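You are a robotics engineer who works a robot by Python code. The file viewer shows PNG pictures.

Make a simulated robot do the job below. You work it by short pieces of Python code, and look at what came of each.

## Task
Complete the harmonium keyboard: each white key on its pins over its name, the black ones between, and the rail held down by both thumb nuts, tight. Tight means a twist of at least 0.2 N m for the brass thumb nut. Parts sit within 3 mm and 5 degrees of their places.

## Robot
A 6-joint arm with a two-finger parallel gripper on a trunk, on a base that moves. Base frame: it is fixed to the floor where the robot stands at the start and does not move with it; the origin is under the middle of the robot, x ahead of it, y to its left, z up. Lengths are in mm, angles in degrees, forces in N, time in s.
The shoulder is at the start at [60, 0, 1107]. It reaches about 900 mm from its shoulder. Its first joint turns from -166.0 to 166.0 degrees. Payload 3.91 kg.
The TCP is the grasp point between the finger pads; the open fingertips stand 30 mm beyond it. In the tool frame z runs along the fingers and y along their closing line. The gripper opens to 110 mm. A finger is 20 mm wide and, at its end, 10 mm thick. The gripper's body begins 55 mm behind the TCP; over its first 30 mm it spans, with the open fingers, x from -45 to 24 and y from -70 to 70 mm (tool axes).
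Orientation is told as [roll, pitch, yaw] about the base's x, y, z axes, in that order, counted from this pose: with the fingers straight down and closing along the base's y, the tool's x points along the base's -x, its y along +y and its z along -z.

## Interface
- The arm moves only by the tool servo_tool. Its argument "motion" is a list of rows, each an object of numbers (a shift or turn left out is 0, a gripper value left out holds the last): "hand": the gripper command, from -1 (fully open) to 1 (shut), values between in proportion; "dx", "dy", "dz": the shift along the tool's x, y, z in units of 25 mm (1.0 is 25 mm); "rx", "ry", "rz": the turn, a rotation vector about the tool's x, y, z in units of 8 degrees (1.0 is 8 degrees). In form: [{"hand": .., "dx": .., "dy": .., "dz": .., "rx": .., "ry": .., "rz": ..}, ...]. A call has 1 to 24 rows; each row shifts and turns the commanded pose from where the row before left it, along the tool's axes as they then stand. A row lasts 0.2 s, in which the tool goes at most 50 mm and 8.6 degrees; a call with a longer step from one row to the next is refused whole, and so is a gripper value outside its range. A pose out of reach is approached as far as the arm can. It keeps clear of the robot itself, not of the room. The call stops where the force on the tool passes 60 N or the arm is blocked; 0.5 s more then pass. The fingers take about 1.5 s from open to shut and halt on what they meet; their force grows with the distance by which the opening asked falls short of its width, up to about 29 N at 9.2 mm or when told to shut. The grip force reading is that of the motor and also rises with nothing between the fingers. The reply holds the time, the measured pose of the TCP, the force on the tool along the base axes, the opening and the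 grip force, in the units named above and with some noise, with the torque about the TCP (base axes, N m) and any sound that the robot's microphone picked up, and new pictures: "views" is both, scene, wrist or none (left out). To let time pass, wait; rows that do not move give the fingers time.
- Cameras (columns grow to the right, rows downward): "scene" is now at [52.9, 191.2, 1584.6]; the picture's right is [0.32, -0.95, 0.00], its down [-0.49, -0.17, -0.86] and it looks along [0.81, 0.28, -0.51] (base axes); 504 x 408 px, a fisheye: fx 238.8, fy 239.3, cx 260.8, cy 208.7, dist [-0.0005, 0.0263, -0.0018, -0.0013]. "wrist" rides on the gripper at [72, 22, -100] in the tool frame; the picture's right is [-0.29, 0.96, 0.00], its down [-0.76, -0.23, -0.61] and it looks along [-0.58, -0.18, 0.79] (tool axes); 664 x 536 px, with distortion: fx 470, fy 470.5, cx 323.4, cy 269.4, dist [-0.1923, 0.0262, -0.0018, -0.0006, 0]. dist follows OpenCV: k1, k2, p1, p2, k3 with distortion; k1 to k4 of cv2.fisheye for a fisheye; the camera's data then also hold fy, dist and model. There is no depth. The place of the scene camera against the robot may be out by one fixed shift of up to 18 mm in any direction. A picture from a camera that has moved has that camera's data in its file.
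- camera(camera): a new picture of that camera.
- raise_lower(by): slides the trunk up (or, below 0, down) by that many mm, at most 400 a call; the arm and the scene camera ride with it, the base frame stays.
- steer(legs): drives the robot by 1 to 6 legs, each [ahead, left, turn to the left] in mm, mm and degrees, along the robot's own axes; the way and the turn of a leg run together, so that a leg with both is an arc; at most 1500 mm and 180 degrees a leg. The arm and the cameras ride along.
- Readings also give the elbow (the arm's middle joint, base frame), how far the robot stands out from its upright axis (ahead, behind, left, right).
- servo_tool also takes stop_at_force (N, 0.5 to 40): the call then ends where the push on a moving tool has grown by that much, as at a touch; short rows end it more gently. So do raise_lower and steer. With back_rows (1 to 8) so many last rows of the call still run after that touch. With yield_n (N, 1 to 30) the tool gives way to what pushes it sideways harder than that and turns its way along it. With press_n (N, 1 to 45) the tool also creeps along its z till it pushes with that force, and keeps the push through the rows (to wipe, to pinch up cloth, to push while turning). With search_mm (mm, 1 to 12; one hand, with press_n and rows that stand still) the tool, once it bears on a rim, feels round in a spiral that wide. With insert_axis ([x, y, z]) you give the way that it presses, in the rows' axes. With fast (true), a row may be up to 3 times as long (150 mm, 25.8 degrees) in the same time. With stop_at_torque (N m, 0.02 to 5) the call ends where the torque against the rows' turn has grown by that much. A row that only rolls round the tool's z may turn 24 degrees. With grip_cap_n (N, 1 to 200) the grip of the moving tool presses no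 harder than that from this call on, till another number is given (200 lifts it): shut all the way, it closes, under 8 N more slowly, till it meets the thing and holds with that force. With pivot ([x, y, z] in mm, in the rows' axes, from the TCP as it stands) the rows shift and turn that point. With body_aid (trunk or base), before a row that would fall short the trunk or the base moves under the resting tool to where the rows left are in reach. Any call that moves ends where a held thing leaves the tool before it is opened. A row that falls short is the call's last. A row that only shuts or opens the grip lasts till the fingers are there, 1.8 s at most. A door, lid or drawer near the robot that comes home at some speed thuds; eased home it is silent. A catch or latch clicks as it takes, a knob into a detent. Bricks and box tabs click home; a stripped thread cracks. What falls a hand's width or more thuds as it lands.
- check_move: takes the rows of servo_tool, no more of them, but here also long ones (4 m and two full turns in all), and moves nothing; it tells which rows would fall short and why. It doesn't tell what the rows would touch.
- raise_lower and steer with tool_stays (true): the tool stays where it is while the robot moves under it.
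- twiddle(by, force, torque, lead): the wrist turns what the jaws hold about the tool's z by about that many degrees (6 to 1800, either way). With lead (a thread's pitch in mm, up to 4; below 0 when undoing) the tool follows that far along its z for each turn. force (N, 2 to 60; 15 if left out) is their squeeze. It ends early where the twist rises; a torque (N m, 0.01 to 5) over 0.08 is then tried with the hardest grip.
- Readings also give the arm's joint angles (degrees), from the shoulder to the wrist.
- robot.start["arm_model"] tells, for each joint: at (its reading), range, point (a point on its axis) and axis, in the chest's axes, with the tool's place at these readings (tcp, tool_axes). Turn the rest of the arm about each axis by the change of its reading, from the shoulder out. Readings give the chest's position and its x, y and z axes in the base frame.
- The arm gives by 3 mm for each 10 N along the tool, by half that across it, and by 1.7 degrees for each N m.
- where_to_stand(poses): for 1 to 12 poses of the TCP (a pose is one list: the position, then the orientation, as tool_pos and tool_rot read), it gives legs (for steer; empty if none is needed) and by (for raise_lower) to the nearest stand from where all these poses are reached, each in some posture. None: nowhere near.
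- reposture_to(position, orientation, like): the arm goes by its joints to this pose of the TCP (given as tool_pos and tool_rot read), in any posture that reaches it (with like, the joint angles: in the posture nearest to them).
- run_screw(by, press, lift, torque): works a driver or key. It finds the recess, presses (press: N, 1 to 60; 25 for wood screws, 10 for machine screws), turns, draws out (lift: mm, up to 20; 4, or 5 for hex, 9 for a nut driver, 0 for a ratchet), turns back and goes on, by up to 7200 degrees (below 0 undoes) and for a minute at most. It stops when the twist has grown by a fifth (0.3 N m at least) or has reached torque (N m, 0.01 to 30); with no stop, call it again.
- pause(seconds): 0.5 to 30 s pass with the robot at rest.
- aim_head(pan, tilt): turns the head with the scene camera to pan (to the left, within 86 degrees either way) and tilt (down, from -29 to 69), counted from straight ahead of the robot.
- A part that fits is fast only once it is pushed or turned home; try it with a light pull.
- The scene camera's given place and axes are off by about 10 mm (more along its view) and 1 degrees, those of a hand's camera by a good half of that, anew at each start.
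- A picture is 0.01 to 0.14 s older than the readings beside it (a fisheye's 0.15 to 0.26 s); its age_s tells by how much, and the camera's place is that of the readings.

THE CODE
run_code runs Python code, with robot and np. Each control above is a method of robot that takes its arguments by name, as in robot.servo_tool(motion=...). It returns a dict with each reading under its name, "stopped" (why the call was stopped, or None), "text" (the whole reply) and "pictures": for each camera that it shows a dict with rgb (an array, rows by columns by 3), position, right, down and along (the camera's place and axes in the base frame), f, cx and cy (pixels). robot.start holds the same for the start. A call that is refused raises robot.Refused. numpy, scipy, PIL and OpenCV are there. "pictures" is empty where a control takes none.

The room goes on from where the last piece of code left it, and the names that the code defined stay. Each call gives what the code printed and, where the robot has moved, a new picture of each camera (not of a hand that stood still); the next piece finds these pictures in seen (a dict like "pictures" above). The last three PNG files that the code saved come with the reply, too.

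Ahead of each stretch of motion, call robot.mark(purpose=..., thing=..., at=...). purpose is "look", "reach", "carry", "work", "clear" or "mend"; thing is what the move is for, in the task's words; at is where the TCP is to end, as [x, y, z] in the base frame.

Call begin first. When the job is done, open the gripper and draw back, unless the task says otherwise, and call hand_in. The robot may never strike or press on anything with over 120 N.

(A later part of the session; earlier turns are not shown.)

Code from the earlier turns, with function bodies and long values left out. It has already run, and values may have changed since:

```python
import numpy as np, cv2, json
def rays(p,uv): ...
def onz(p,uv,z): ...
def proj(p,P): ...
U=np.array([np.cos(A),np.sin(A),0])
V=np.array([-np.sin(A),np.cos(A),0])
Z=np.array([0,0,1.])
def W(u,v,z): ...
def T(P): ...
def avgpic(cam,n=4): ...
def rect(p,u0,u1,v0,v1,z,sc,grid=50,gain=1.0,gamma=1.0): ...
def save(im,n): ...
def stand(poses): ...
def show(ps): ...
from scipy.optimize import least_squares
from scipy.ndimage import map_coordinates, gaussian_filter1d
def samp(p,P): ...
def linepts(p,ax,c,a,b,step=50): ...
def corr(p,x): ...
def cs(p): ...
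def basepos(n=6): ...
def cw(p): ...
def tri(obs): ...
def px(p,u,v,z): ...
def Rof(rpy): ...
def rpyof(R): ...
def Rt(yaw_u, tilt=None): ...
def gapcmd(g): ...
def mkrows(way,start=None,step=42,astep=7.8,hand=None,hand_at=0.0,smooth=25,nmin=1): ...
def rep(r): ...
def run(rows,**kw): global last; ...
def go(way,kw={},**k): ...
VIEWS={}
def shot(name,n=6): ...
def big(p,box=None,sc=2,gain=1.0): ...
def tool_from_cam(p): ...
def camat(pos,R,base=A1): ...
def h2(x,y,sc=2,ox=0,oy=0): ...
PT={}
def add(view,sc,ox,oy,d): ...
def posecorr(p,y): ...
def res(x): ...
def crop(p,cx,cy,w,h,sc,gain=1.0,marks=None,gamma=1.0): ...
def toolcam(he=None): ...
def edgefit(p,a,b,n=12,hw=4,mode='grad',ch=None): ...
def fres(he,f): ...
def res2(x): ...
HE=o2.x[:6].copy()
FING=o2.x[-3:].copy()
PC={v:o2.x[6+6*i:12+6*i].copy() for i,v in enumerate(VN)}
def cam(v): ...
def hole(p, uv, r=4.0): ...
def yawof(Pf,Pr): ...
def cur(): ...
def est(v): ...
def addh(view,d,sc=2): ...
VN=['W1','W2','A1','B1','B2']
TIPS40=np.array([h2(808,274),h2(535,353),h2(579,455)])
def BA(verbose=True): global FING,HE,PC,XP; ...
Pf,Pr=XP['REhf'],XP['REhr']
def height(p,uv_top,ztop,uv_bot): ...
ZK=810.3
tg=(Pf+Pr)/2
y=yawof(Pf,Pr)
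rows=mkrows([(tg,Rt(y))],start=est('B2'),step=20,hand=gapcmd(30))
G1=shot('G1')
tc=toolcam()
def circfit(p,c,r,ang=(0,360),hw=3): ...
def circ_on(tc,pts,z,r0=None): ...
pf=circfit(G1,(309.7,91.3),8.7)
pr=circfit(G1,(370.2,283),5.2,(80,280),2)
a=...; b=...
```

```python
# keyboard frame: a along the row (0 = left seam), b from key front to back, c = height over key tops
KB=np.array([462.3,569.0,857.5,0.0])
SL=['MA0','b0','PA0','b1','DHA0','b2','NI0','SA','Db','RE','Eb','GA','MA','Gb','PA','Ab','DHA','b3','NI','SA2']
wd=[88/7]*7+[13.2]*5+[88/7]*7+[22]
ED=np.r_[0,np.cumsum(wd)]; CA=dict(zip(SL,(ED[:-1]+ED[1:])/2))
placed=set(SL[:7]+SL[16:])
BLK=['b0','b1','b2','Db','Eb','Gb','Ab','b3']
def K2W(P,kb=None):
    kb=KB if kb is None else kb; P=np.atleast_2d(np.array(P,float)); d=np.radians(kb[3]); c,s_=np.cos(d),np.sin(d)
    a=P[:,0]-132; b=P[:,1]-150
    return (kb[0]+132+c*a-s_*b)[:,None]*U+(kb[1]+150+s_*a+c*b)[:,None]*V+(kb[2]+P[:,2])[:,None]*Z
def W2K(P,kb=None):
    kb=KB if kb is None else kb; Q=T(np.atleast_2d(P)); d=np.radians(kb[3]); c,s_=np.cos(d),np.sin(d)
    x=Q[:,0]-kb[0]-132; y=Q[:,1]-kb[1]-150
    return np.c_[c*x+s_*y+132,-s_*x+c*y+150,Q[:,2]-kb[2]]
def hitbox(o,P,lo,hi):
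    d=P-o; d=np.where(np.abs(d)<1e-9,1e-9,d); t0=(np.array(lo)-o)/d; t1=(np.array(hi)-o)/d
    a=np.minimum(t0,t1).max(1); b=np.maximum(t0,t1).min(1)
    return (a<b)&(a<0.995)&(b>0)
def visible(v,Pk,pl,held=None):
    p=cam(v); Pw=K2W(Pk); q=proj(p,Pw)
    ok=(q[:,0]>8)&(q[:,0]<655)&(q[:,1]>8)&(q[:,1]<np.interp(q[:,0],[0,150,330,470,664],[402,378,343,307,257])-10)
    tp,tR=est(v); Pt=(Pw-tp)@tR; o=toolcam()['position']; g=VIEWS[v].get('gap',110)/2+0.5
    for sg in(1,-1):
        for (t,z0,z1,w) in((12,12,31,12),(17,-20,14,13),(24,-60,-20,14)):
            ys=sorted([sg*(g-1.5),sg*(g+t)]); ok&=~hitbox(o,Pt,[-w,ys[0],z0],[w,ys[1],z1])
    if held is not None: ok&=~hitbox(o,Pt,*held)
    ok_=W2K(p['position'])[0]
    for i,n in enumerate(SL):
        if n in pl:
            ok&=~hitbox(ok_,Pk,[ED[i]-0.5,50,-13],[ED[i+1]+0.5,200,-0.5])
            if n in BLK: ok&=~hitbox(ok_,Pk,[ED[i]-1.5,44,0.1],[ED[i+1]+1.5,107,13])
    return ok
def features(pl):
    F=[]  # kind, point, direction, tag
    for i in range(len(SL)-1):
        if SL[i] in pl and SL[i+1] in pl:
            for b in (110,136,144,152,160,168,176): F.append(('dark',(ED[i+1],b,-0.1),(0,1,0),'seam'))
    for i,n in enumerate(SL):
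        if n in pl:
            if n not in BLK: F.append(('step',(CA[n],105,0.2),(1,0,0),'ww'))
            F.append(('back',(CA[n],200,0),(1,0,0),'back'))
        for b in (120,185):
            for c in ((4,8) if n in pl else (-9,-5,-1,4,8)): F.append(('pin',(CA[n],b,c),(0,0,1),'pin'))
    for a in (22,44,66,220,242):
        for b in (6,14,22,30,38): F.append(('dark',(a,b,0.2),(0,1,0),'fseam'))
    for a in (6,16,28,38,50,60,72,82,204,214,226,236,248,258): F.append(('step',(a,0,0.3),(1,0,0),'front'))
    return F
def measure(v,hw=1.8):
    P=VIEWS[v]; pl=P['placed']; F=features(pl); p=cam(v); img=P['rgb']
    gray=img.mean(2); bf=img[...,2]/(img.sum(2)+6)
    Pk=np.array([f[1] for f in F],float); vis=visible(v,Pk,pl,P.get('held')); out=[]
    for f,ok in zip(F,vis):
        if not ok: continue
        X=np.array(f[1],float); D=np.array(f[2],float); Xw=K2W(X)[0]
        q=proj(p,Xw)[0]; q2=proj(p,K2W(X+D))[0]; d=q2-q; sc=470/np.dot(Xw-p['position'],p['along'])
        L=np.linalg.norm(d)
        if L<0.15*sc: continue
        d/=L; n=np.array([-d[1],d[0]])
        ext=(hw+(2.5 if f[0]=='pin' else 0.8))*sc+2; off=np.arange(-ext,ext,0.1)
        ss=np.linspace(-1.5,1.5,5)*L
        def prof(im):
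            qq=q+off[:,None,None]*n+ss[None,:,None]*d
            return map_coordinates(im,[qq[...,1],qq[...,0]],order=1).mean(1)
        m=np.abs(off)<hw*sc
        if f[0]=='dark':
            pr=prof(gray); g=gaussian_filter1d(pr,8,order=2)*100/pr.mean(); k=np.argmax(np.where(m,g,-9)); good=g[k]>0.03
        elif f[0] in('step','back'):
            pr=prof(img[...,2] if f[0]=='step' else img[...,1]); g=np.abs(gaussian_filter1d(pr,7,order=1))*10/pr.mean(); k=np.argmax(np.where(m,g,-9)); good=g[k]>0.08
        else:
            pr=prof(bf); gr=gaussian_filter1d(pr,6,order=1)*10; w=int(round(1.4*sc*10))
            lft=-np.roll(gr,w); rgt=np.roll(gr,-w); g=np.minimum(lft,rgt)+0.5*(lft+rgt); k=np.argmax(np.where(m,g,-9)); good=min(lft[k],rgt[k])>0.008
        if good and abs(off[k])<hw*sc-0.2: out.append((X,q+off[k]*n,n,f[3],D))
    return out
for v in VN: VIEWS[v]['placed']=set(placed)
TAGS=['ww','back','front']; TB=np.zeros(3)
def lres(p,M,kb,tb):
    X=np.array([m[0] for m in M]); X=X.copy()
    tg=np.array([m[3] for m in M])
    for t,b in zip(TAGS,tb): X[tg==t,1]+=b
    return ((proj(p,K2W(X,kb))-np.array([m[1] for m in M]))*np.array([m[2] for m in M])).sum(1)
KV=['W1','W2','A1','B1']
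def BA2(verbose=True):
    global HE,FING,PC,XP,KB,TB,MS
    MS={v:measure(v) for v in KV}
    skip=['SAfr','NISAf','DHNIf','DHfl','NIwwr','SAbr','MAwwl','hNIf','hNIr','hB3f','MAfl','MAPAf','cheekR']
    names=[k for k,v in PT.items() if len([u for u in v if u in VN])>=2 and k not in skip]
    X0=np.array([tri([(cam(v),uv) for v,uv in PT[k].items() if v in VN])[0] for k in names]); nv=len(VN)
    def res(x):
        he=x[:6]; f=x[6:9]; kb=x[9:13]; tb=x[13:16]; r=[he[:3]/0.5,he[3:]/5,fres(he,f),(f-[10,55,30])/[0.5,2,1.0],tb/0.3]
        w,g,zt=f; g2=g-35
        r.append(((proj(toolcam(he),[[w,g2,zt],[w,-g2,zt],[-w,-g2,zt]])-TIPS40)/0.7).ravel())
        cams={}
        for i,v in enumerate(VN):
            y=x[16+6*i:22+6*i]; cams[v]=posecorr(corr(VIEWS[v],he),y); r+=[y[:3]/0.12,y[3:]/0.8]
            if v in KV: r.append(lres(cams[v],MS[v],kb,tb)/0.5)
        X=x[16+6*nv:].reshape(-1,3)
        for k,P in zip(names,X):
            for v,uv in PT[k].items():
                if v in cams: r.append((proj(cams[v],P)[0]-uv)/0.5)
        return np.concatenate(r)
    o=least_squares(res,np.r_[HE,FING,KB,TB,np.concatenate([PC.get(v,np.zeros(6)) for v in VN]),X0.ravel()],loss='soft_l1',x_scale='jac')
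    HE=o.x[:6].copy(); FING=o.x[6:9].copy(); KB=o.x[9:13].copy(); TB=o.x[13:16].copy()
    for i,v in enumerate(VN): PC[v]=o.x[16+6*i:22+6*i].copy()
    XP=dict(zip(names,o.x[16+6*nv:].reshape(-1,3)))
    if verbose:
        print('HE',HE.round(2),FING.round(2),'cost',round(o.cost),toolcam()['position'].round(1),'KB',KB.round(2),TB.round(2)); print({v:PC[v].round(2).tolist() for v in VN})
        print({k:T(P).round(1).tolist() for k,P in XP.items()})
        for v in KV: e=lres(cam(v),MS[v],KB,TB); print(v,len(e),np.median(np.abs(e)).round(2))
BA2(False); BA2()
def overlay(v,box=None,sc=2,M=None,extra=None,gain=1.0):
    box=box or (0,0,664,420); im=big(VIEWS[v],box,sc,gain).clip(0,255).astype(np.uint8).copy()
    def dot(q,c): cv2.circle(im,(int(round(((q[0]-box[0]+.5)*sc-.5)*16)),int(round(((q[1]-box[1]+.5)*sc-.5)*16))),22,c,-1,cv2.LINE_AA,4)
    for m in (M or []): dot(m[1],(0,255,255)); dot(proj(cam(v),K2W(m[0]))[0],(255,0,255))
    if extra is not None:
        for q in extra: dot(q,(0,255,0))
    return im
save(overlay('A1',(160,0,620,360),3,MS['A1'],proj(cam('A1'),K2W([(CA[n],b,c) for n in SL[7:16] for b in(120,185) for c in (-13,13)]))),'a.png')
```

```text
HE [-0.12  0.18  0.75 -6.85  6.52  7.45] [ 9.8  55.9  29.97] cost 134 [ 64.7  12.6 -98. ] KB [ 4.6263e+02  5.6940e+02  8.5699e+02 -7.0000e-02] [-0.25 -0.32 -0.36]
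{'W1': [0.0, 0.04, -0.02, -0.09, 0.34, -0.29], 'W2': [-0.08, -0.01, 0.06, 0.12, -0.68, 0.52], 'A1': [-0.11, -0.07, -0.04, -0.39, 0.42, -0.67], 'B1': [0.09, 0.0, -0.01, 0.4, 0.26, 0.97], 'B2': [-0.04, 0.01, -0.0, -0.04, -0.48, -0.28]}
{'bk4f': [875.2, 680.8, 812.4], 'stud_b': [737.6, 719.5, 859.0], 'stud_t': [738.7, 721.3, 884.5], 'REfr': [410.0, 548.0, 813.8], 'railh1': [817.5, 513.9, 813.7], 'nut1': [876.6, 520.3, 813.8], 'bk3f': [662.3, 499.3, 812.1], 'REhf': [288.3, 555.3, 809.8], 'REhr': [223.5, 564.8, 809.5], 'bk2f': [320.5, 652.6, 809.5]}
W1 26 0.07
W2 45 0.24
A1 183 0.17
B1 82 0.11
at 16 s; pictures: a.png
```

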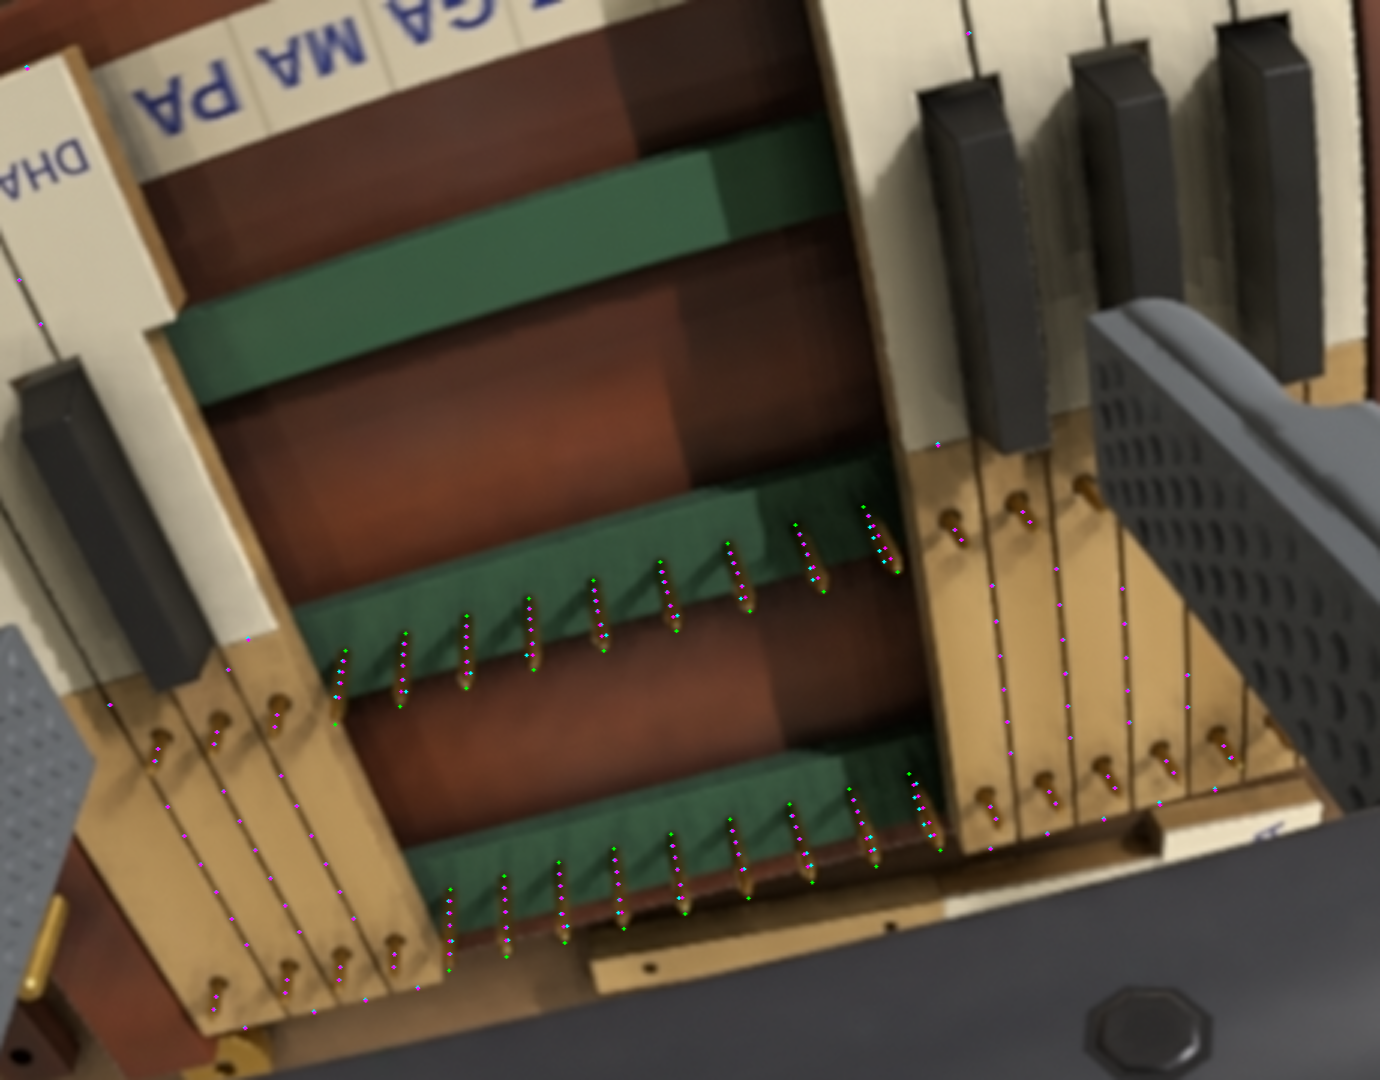

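```python
def inhand(v,xf0=32.4,z0=21.5,hw=6.4,show=True):
    p=VIEWS[v]; tc=toolcam(); z=z0; a=np.array([xf0,0,2.2]); b=np.array([xf0-65,0,2.2])
    qf=hole(p,proj(tc,[a[0],a[1],z])[0],14)[0]; qf=hole(p,qf,11)[0]
    pf=circfit(p,qf,8.7)
    a=circ_on(tc,pf,z)
    # rear hole: coarse search along the key for the dark spot
    xs=np.arange(a[0]-73,a[0]-57,0.2); g=p['rgb'][...,:2].mean(2)
    def ln(y): q=proj(tc,np.c_[xs,xs*0+y,xs*0+z]); return map_coordinates(g,[q[:,1],q[:,0]],order=1)
    pr_=gaussian_filter1d(ln(-1.0)/ln(-4.0),4); xr=xs[pr_.argmin()]
    qr=proj(tc,[xr,0,z])[0]
    for i in range(2):
        pr=circfit(p,qr,5.2,(80,280),2.2); b=circ_on(tc,pr,z,2.2); qr=proj(tc,[b[0],b[1],z])[0]
    for i in range(4):
        a=circ_on(tc,pf,z); b=circ_on(tc,pr,z,a[2]); d=np.linalg.norm(a[:2]-b[:2]); z=tc['position'][2]+(z-tc['position'][2])*65/d
    def E(x0,x1,y,h=4): return onz(tc,edgefit(p,*proj(tc,[[x0,y,z],[x1,y,z]]),hw=h,n=8),z)[:,1]
    L=np.median(E(a[0]+12,a[0]-10,-hw)); L2=np.median(E(a[0]-50,a[0]-77,-hw,3)); R=np.median(E(a[0]+12,a[0]-10,hw))
    if show: print('front',a.round(2),'rear',b.round(2),'z',round(z,2),'L',L.round(2),L2.round(2),'R',R.round(2),'px',qf.round(2),qr.round(2))
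    return np.array([a[0],a[1],z]),np.array([b[0],b[1],z])
IH=inhand('G1')
def place_pose(name,IH,c):
    # tool pose with the key's holes over its pins and its top c above the seated keys
    Pf,Pr=K2W([(CA[name],120,c),(CA[name],185,c)]); hf,hr=IH
    dy=np.degrees(np.arctan2(hf[1]-hr[1],hf[0]-hr[0]))
    best=None
    for sg in(1,-1):
        R=Rt(yawof(Pf,Pr)+sg*dy); pos=(Pf+Pr)/2-R@((hf+hr)/2); e=np.linalg.norm(pos+R@hf-Pf)
        if best is None or e<best[0]: best=(e,pos,R)
    return best[1],best[2]
def snap(v,gap,held=None,n=6):
    p=shot(v,n); p['gap']=gap; p['held']=held; p['placed']=set(placed); return p
def locate(v,verbose=True):
    PC.setdefault(v,np.zeros(6))
    for hw in(3.0,1.8,1.2):
        M=measure(v,hw)
        o=least_squares(lambda y:np.r_[y[:3]/0.12,y[3:]/1.5,lres(posecorr(corr(VIEWS[v],HE),y),M,KB,TB)/0.6],PC[v],loss='soft_l1')
        PC[v]=o.x
    MS[v]=M; e=lres(cam(v),M,KB,TB)
    if verbose: print('locate',v,PC[v].round(2),'n',len(M),'med',np.median(np.abs(e)).round(2),'sd',np.sqrt(np.diag(np.linalg.inv(o.jac.T@o.jac))).round(2))
def holeerr(v,name,IH):
    tp,tR=est(v); H=W2K([tp+tR@IH[0],tp+tR@IH[1]]); print('holes minus pins (a,b,height):',(H-[[CA[name],120,0],[CA[name],185,0]]).round(2).tolist()); return H
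HELD=([-50,-8,20],[160,8,35])
pos,R=place_pose('RE',IH,31); print(T(pos),rpyof(R))
p0_,R0_=est('G1')
way=[(p0_+[0,0,70],R0_),(W(380,610,950),Rt(140)),(pos+[0,0,38]+W(-25,-10,0),R),(pos,R)]
rows=mkrows(way,start=(p0_,R0_),step=38); print(len(rows),robot.check_move(motion=rows)['text'])
robot.mark(purpose="carry",thing="white key RE",at=place_pose('RE',IH,10)[0].tolist())
run(rows)
H1=snap('H1',12,HELD); IH=inhand('H1'); locate('H1'); holeerr('H1','RE',IH)
save(overlay('H1',None,2,MS['H1']),'a.png')
```

```text
front [32.48  0.06  2.21] rear [-32.52   0.08   2.21] z 20.64 L -6.13 -6.26 R 6.57 px [309.57  91.3 ] [371.86 282.79]
[583.70092422 721.90166892 908.62977956] [ 0.          0.         63.91198549]
15 every row is in reach
t 19.1 uvz [583.7 721.9 909.7] rpy [0.1, -0.4, 63.7] yaw_u 89.7 F(uvz) [-0.6  0.5 -0.4] Tq [ 0.02  0.03 -0.03] gap 10.9 grip 29.1 J [-10.9, 56.7, 0.0, 68.2, 0.4, 54.7, -24.9] stop None
   ["joints allow a turn about the tool's z of: [190.0, -140.0]"]
H1 cam in tool [ 72.42  20.37 -99.57]
front [32.85  0.11  2.18] rear [-32.15   0.39   2.18] z 20.62 L -6.06 -6.39 R 6.69 px [309.55  89.75] [372.63 281.75]
locate H1 [-0.04 -0.12 -0.04 -0.08 -1.2  -1.43] n 139 med 0.1 sd [0.08 0.07 0.04 0.22 0.24 0.14]
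holes minus pins (a,b,height): [[1.98, -1.18, 30.19], [2.13, -1.18, 30.97]]
at 19 s; pictures: scene, wrist, a.png
```

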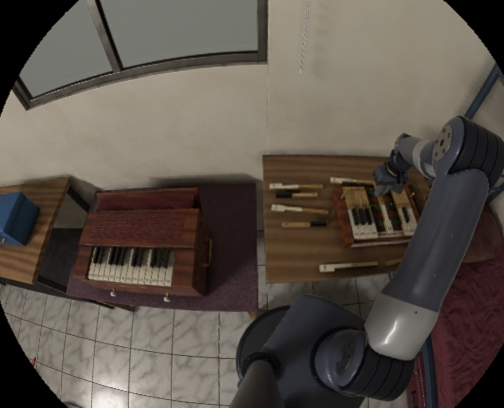

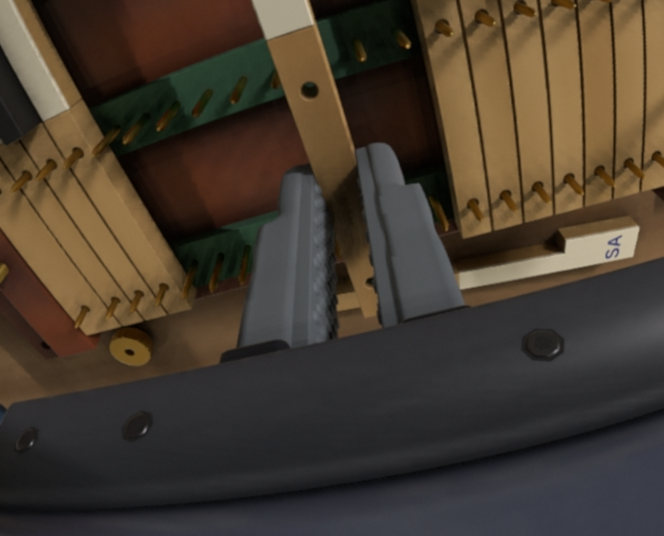

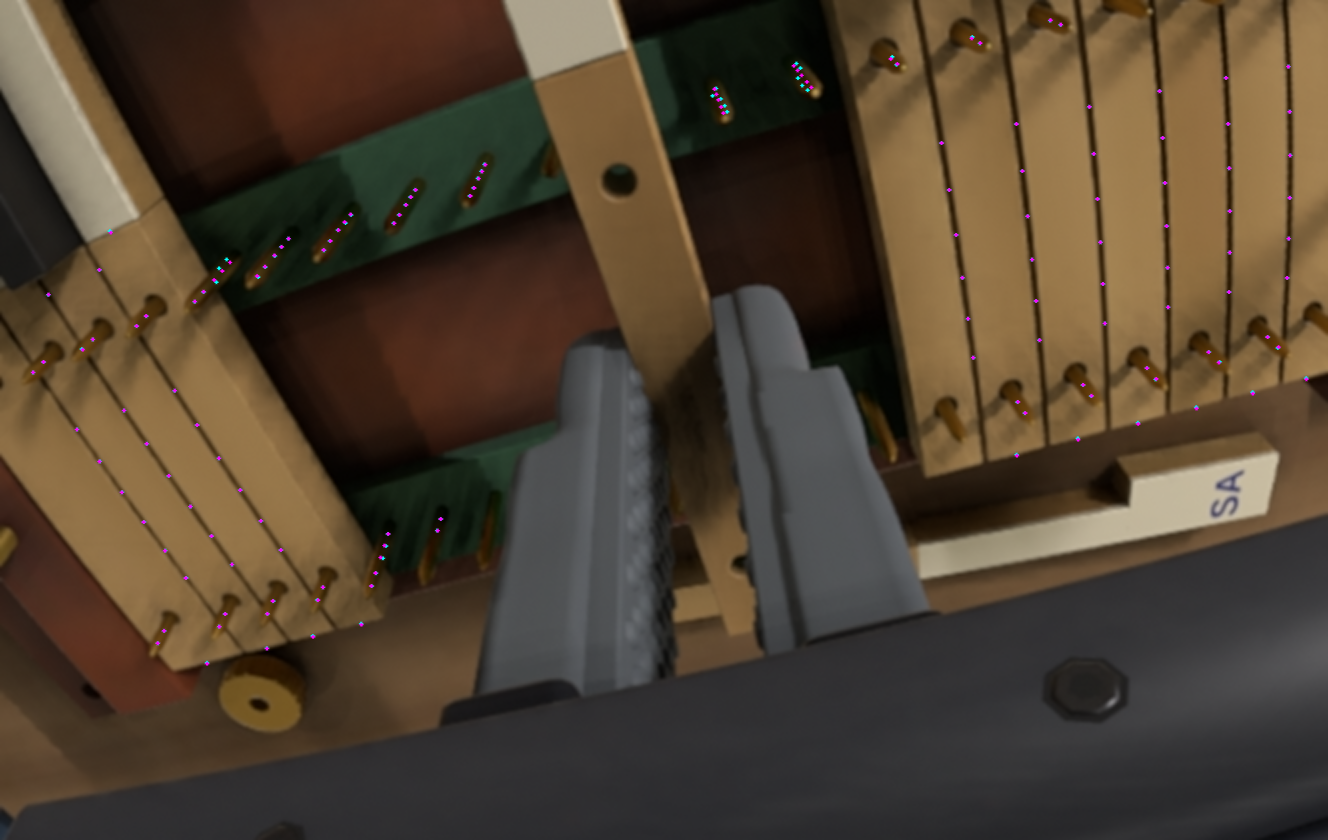

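```python
def straight(IH):
    hf=IH[0].copy(); hr=hf-[65,0.05,0]; return hf,hr
IH=straight(IH)
pos,R=place_pose('RE',IH,28.5)
go([(pos,R)],start=est('H1'),nmin=2)
H2=snap('H2',12,HELD); IH=straight(inhand('H2')); locate('H2'); holeerr('H2','RE',IH)
save(big(H2,(200,0,520,330),4),'a.png')
```

```text
t 19.8 uvz [582.7 722.6 907.7] rpy [0.2, 0.2, 64.1] yaw_u 90.1 F(uvz) [ 1.2  0.7 -0.5] Tq [ 0.02 -0.02  0.04] gap 10.9 grip 29.1 J [-11.2, 57.2, 0.0, 67.5, 0.1, 55.4, -24.9] stop None
   ["joints allow a turn about the tool's z of: [190.0, -140.0]"]
H2 cam in tool [ 70.9   21.78 -99.38]
front [32.81  0.09  2.18] rear [-32.19   0.33   2.18] z 20.64 L -6.08 -6.24 R 6.68 px [309.56  89.65] [372.51 281.83]
locate H2 [ 0.03 -0.13 -0.04 -0.07 -1.33 -0.83] n 140 med 0.11 sd [0.08 0.07 0.03 0.21 0.23 0.14]
holes minus pins (a,b,height): [[0.1, 0.62, 28.94], [-0.01, 0.62, 28.97]]
at 20 s; pictures: scene, wrist, a.png
```

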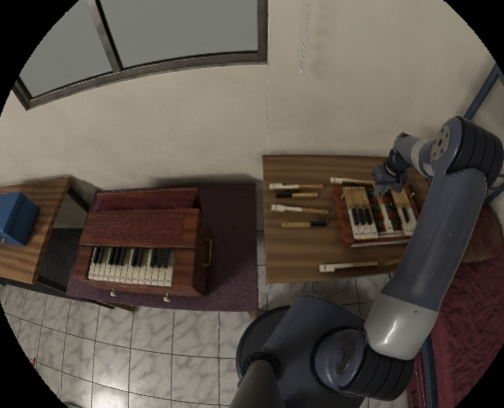

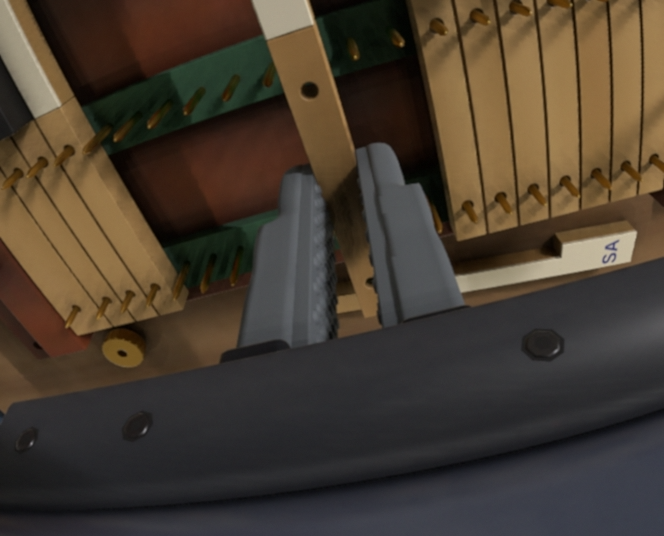

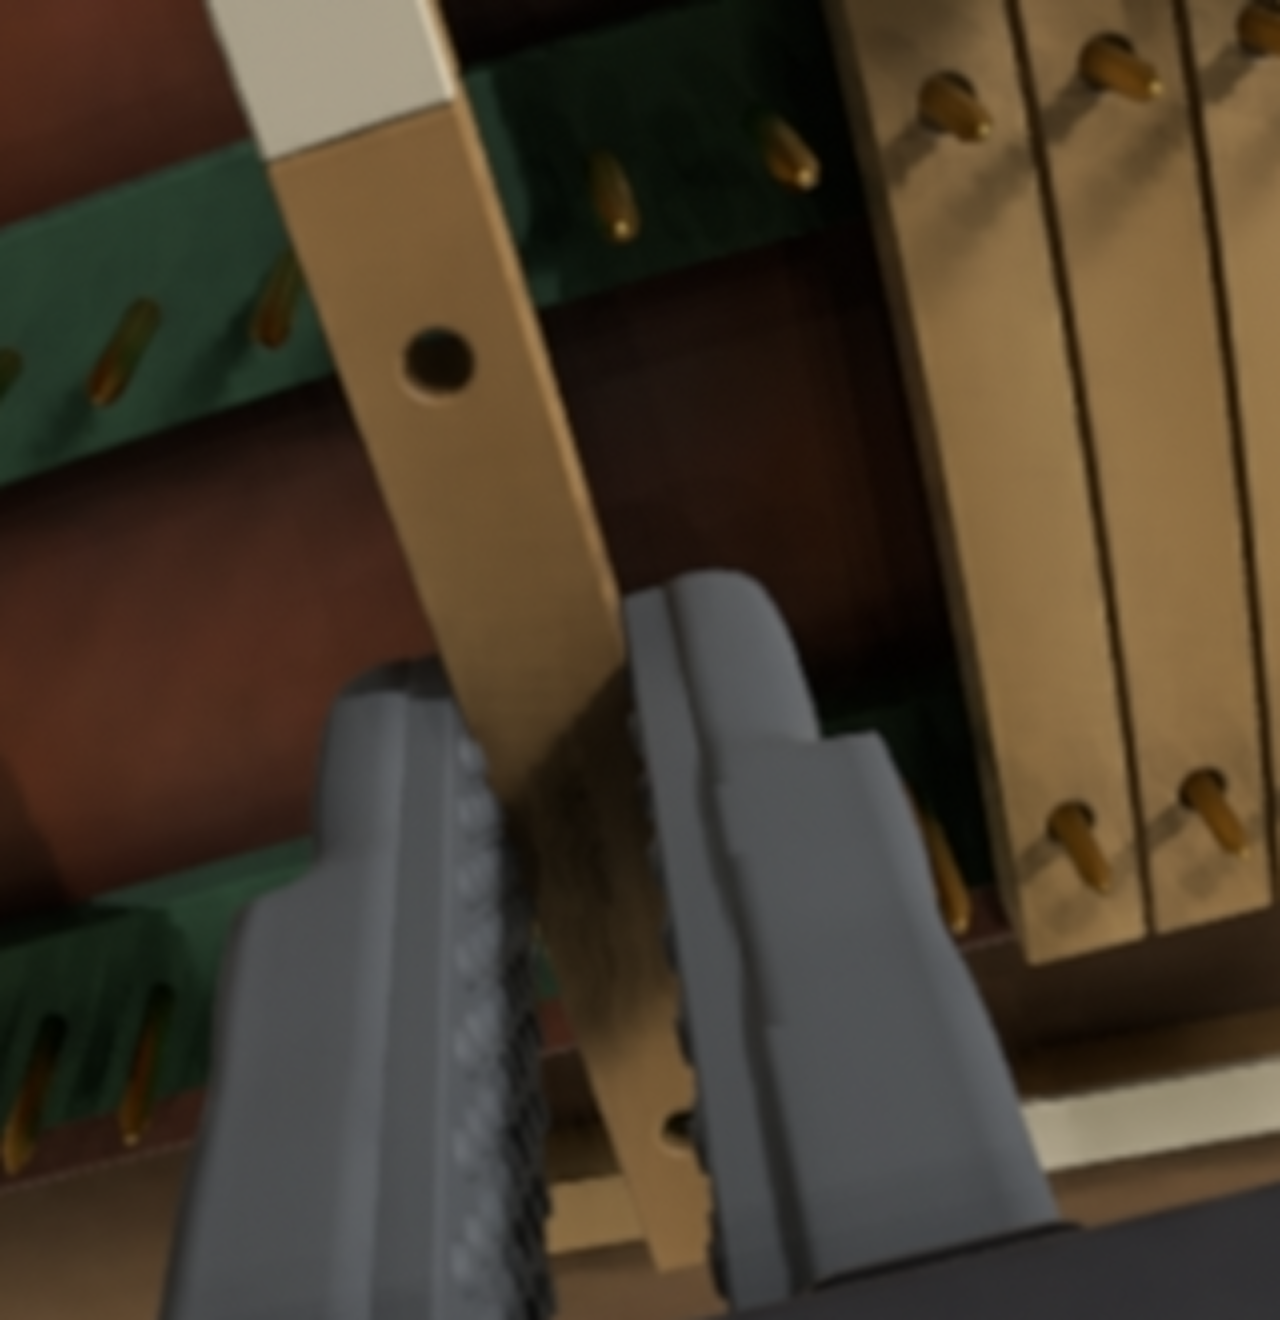

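```python
p1,R=place_pose('RE',IH,26); p2,R=place_pose('RE',IH,1.0)
rows=mkrows([(p1,R)],start=est('H2'))+mkrows([(p2,R)],start=(p1,R),step=5)
run(rows,stop_at_force=6)
H3=snap('H3',12,HELD); locate('H3'); holeerr('H3','RE',IH)
save(big(H3,(200,0,520,330),4),'a.png')
```

```text
t 21.6 uvz [582.3 723.8 880.3] rpy [-0.4, 0.2, 64.2] yaw_u 90.2 F(uvz) [-0.2 -1.   1. ] Tq [ 0.02  0.01 -0.02] gap 10.9 grip 28.8 J [-11.4, 60.0, 0.0, 67.6, -0.5, 52.3, -24.3] stop None
   ["joints allow a turn about the tool's z of: [190.0, -140.0]"]
H3 cam in tool [ 73.49  21.48 -99.4 ]
locate H3 [ 0.04 -0.   -0.04  0.4  -0.19 -0.76] n 123 med 0.16 sd [0.08 0.06 0.04 0.18 0.19 0.14]
holes minus pins (a,b,height): [[-0.09, 0.44, 1.56], [-0.24, 0.44, 1.57]]
at 22 s; pictures: scene, wrist, a.png
```

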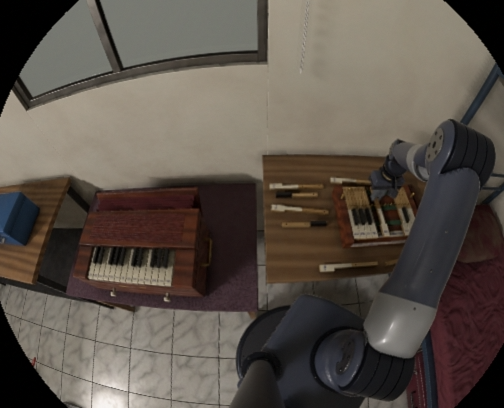

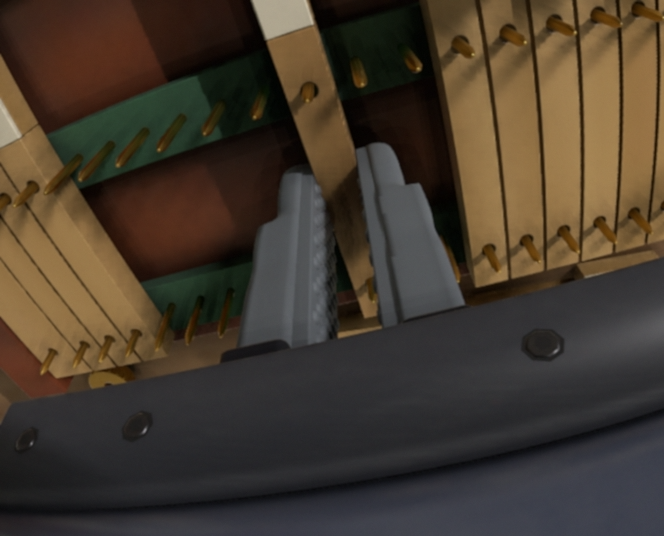

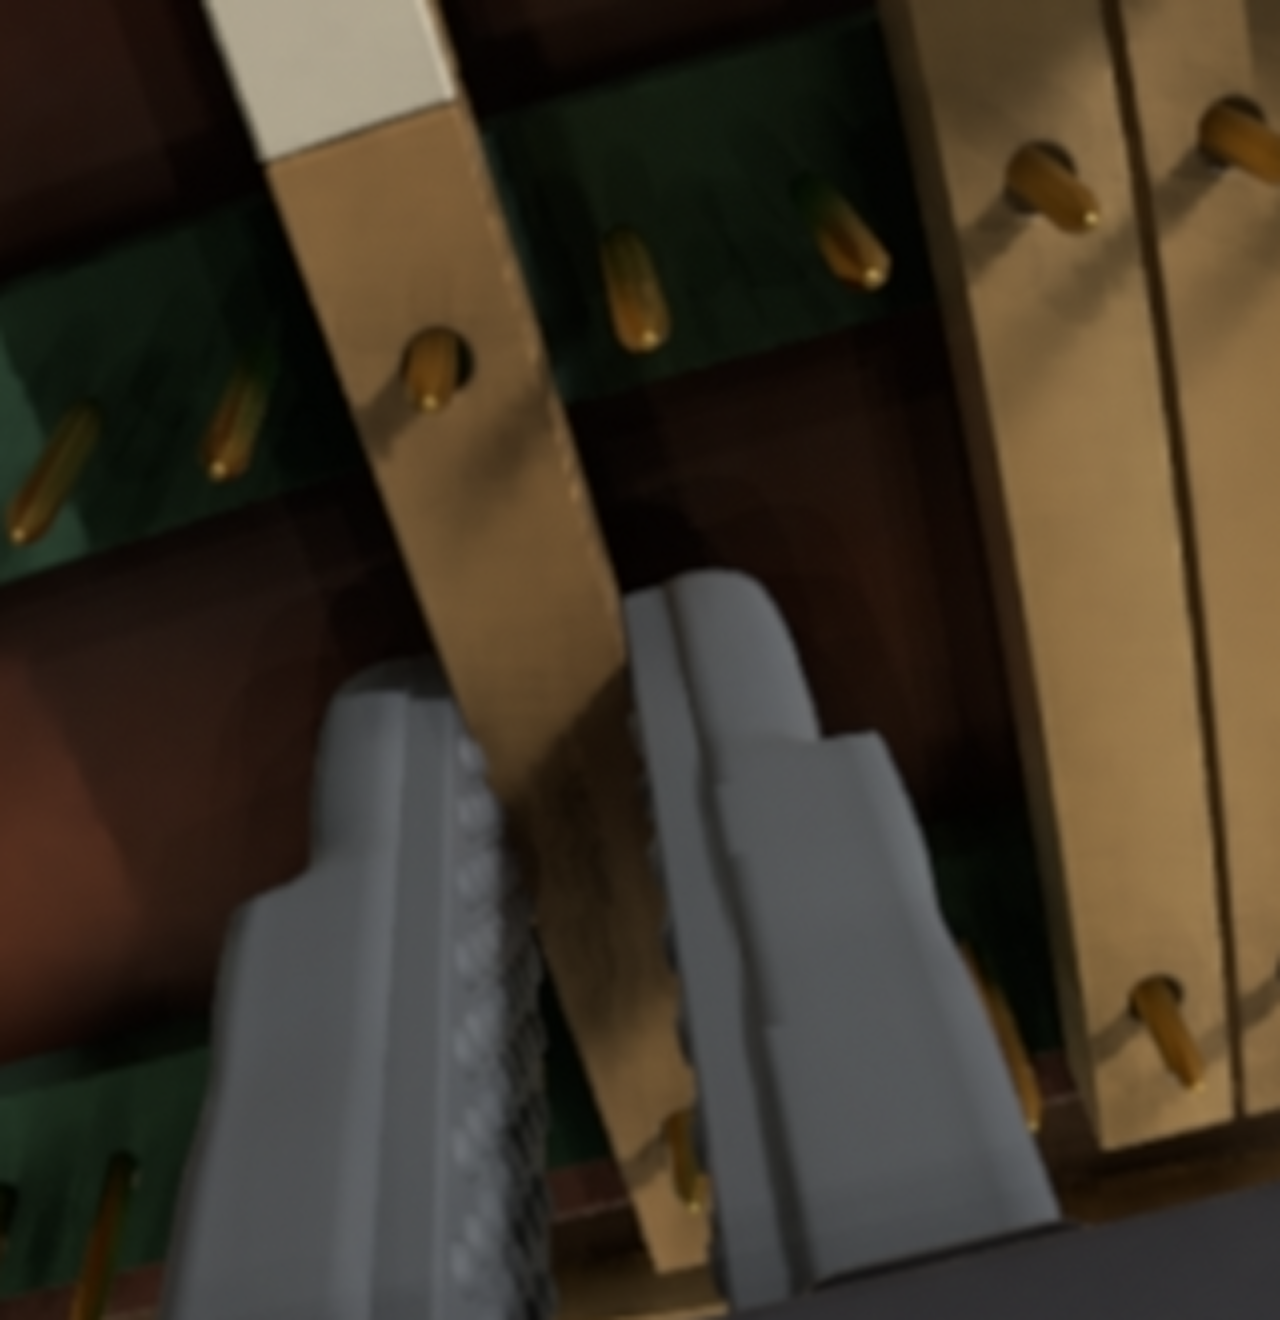

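```python
addh('A1',dict(SAhr=(753,645,4),SAhf=(913,618,3)))
ZK=811.0
Pf,Pr=onz(cam('A1'),[PT['SAhf']['A1'],PT['SAhr']['A1']],ZK); print(T(Pf),T(Pr),np.linalg.norm(Pf-Pr),yawof(Pf,Pr))
def leave(v,way,gap0=22,gap=40,up=45,**k):
    p,R=est(v)
    rows=[{'hand':gapcmd(gap0)}]+mkrows([(p+[0,0,up],R)]+way,start=(p,R),hand=gapcmd(gap),hand_at=0.35,**k)
    return rows
tg=(Pf+Pr)/2; tg[2]=890; y=yawof(Pf,Pr)
rows=leave('H3',[(W(592,790,935),Rt(20)),(tg,Rt(y))]); print(len(rows),robot.check_move(motion=rows)['text'])
robot.mark(purpose="clear",thing="white key RE",at=(est('H3')[0]+[0,0,45]).tolist())
run(rows[:3])
robot.mark(purpose="reach",thing="white key SA",at=[tg[0],tg[1],834])
run(rows[3:])
placed.add('RE')
P2=snap('P2',40); save(big(P2),'a.png'); print(T(tg),T(est('P2')[0]))
```

```text
SAhr [376.27 322.26] 1.95
SAhf [456.91 310.61] 2.46
[563.39485814 832.84235332 811.        ] [628.20762549 824.16375999 811.        ] 65.39122871686159 -7.626683718627712
16 every row is in reach
t 22.9 uvz [582.7 725.2 925.6] rpy [-0.4, 0.2, 61.4] yaw_u 87.4 F(uvz) [-0.8 -1.2 -0.1] Tq [-0.02  0.   -0.02] gap 22.3 grip 0.1 J [-11.6, 55.7, 0.0, 66.8, -0.5, 57.6, -21.5] stop None
   ["joints allow a turn about the tool's z of: [190.0, -150.0]"]
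t 26.0 uvz [593.  827.8 890.9] rpy [-0.5, 0.3, -33.6] yaw_u -7.6 F(uvz) [-0.3 -0.5  0. ] Tq [-0.01  0.02  0.  ] gap 40.2 grip 0.1 J [-14.2, 74.6, 0.0, 34.2, 0.3, 71.7, 75.7] stop None
   ["joints allow a turn about the tool's z of: [90.0, -240.0]"]
P2 cam in tool [ 70.35  22.02 -99.13]
[595.80124181 828.50305666 890.        ] [594.70272793 827.89038614 889.97474886]
at 26 s; pictures: scene, wrist, a.png
```

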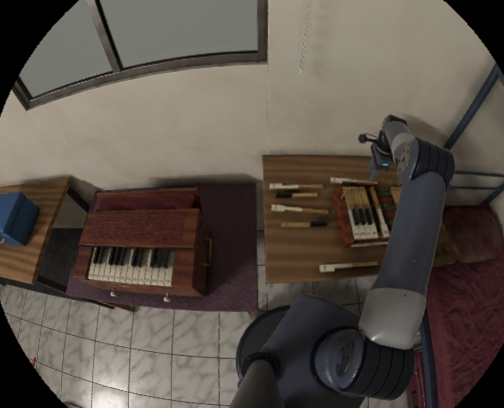

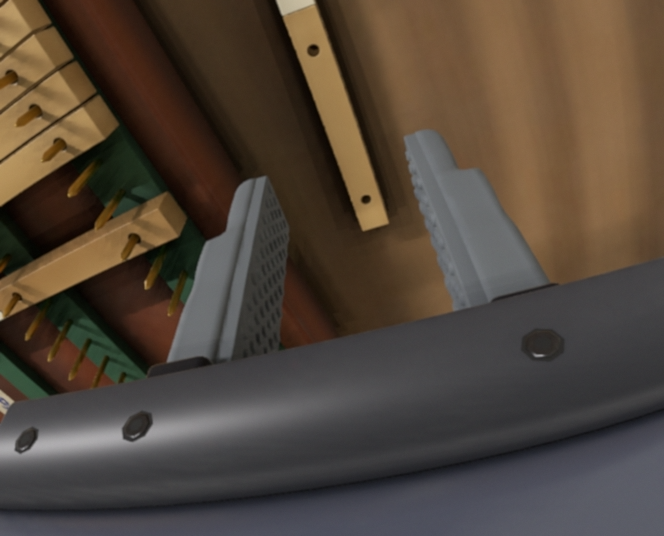

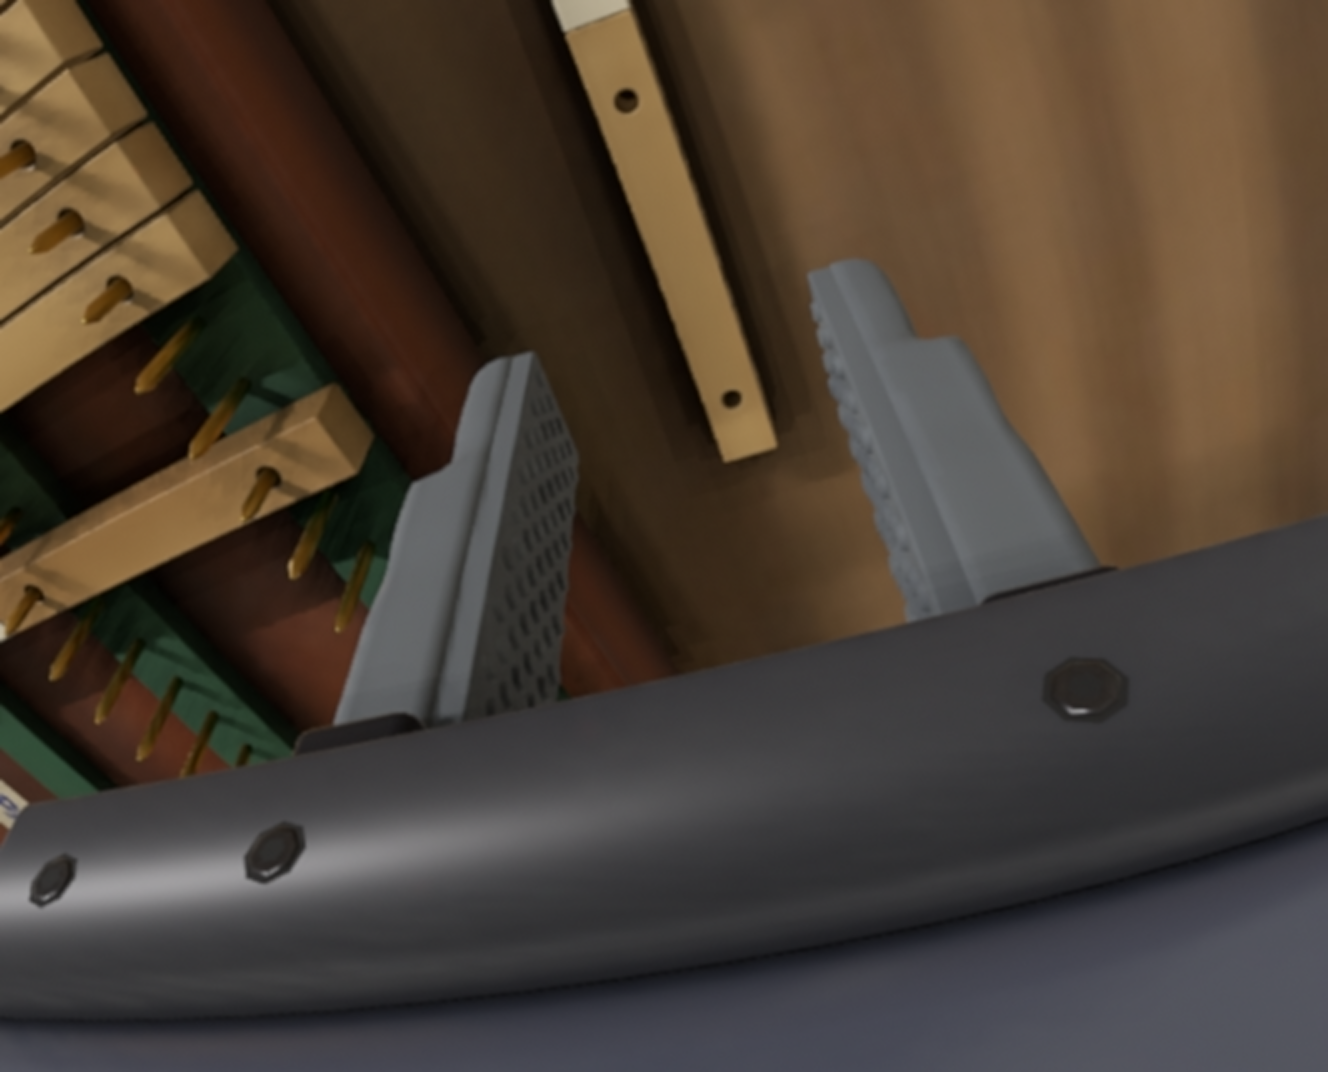

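```python
def findkey(v,Pf,Pr):
    p=cam(v); q=[]
    for P in(Pf,Pr):
        c=proj(p,P)[0]; rad=2.2*470/np.dot(P-p['position'],p['along'])
        g=gaussian_filter1d(gaussian_filter1d(VIEWS[v]['rgb'][...,:2].mean(2),rad*0.6,axis=0),rad*0.6,axis=1)
        g2=gaussian_filter1d(gaussian_filter1d(VIEWS[v]['rgb'][...,:2].mean(2),rad*1.3,axis=0),rad*1.3,axis=1)
        d=g-g2; x0,y0=int(c[0]),int(c[1]); w=int(rad*1.8); sub=d[max(y0-w,0):y0+w+1,x0-w:x0+w+1]; iy,ix=np.unravel_index(sub.argmin(),sub.shape)
        c=np.array([x0-w+ix,max(y0-w,0)+iy],float); c=hole(VIEWS[v],c,rad*1.35)[0]
        q.append(circfit(VIEWS[v],c,rad,hw=2.2))
    z=811.
    for i in range(4):
        a=circ_on(p,q[0],z); b=circ_on(p,q[1],z); z=p['position'][2]+(z-p['position'][2])*65/np.linalg.norm(a[:2]-b[:2])
    A_,B_=np.r_[a[:2],z],np.r_[b[:2],z]
    print('holes',T(A_).round(1),T(B_).round(1),'radii',a[2].round(2),b[2].round(2),'yaw',round(yawof(A_,B_),2),'moved',(T(A_-Pf)).round(1),(T(B_-Pr)).round(1))
    return A_,B_
Pf,Pr=findkey('P2',Pf,Pr)
def grasp(v,Pf,Pr,thing,depth=7):
    tg=(Pf+Pr)/2; tg[2]+=30-depth; y=yawof(Pf,Pr)
    assert 808<Pf[2]<814 and np.linalg.norm((tg-est(v)[0])[:2])<12
    robot.mark(purpose="reach",thing=thing,at=tg.tolist())
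    run(mkrows([(tg,Rt(y))],start=est(v),step=20,hand=gapcmd(28))+[{},{'hand':1}])
grasp('P2',Pf,Pr,'white key SA')
G2=snap('G2',12,HELD); IH=inhand('G2',z0=23); save(big(G2,(200,0,520,330),3),'a.png')
```

```text
holes [563.4 831.2 812. ] [628.1 825.2 812. ] radii 2.14 2.01 yaw -5.3 moved [ 0.  -1.6  1. ] [-0.1  1.1  1. ]
t 27.9 uvz [595.4 828.9 833.2] rpy [-0.1, -0.1, -31.3] yaw_u -5.3 F(uvz) [ 0.3 -0.4 -0.9] Tq [-0.02  0.    0.  ] gap 11.3 grip 29.1 J [-14.1, 79.9, 0.0, 33.2, -0.1, 66.9, 73.6] stop None
   ['mean force: [0.18, -0.09, 0.23]', "joints allow a turn about the tool's z of: [90.0, -240.0]"]
G2 cam in tool [  70.14   20.97 -101.96]
front [33.42 -0.11  2.19] rear [-31.58  -0.08   2.19] z 22.64 L -6.16 -6.54 R 6.67 px [307.79  85.49] [370.3  276.94]
at 28 s; pictures: scene, wrist, a.png
```

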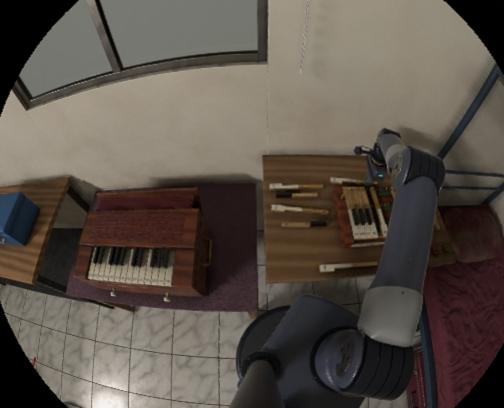

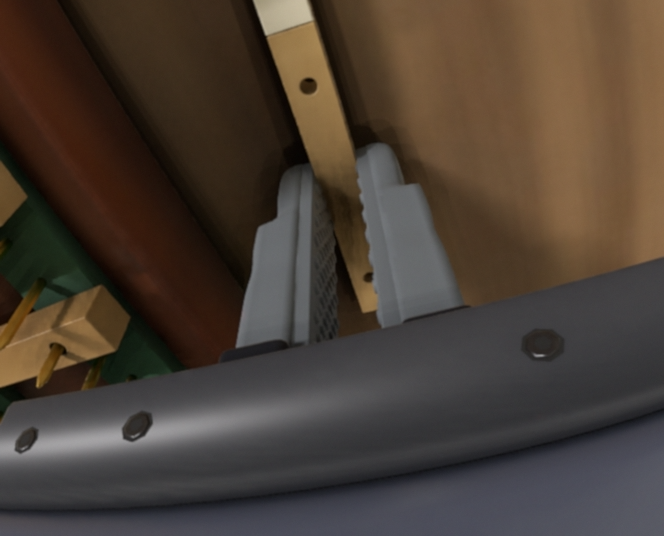

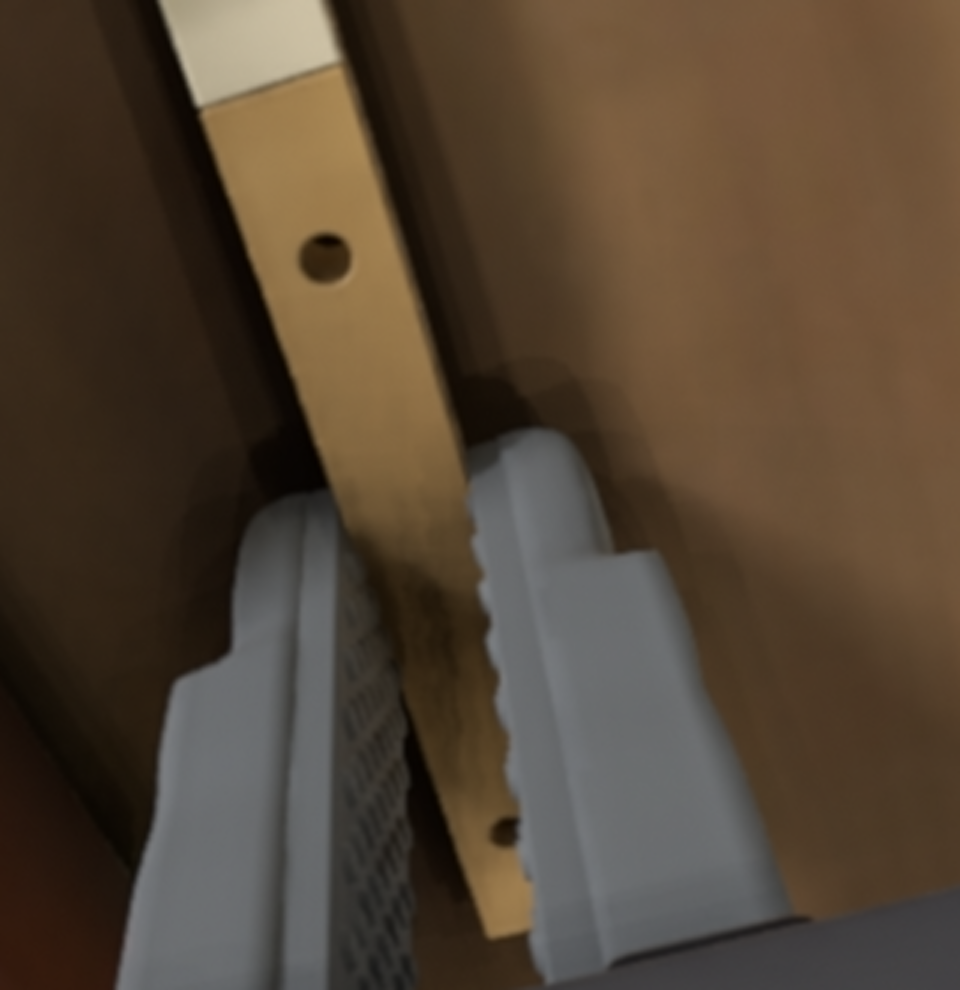

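```python
def carry(v,name,IH,mids,thing,up=80,c=30.5):
    pos,R=place_pose(name,IH,c); p,R_=est(v)
    way=[(p+[0,0,up],R_)]+mids+[(pos+[0,0,30],R),(pos,R)]
    rows=mkrows(way,start=(p,R_),step=38,smooth=20)
    t=robot.check_move(motion=rows[:24])['text']; print(len(rows),t); assert 'every row' in t
    robot.mark(purpose="carry",thing=thing,at=place_pose(name,IH,9)[0].tolist())
    run(rows)
def hover(v,name,IH):
    snap(v,12,HELD); I2=straight(inhand(v,IH[0][0],IH[0][2])); locate(v); holeerr(v,name,I2); save(overlay(v,None,2,MS[v]),'a.png'); return I2
IH=straight(IH)
carry('G2','SA',IH,[(W(585,800,945),Rt(20))],'white key SA',up=85)
IH=hover('H4','SA',IH)
```

```text
17 every row is in reach
t 31.7 uvz [553.3 724.  910. ] rpy [0.1, 0.0, 64.0] yaw_u 90.0 F(uvz) [-0.1 -0.   0.1] Tq [-0.01 -0.   -0.02] gap 11.3 grip 28.7 J [-14.0, 55.7, 0.0, 70.1, 0.1, 54.1, -21.9] stop None
   ["joints allow a turn about the tool's z of: [190.0, -150.0]"]
H4 cam in tool [ 70.34  19.83 -98.87]
front [33.37  0.15  2.16] rear [-31.63   0.19   2.16] z 22.84 L -6.15 -6.29 R 6.62 px [309.09  85.07] [371.24 276.46]
locate H4 [-0.02 -0.06  0.01 -0.83 -1.29 -0.54] n 135 med 0.18 sd [0.09 0.07 0.04 0.23 0.26 0.18]
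holes minus pins (a,b,height): [[-1.98, 1.79, 28.65], [-1.94, 1.79, 28.89]]
at 32 s; pictures: scene, wrist, a.png
```

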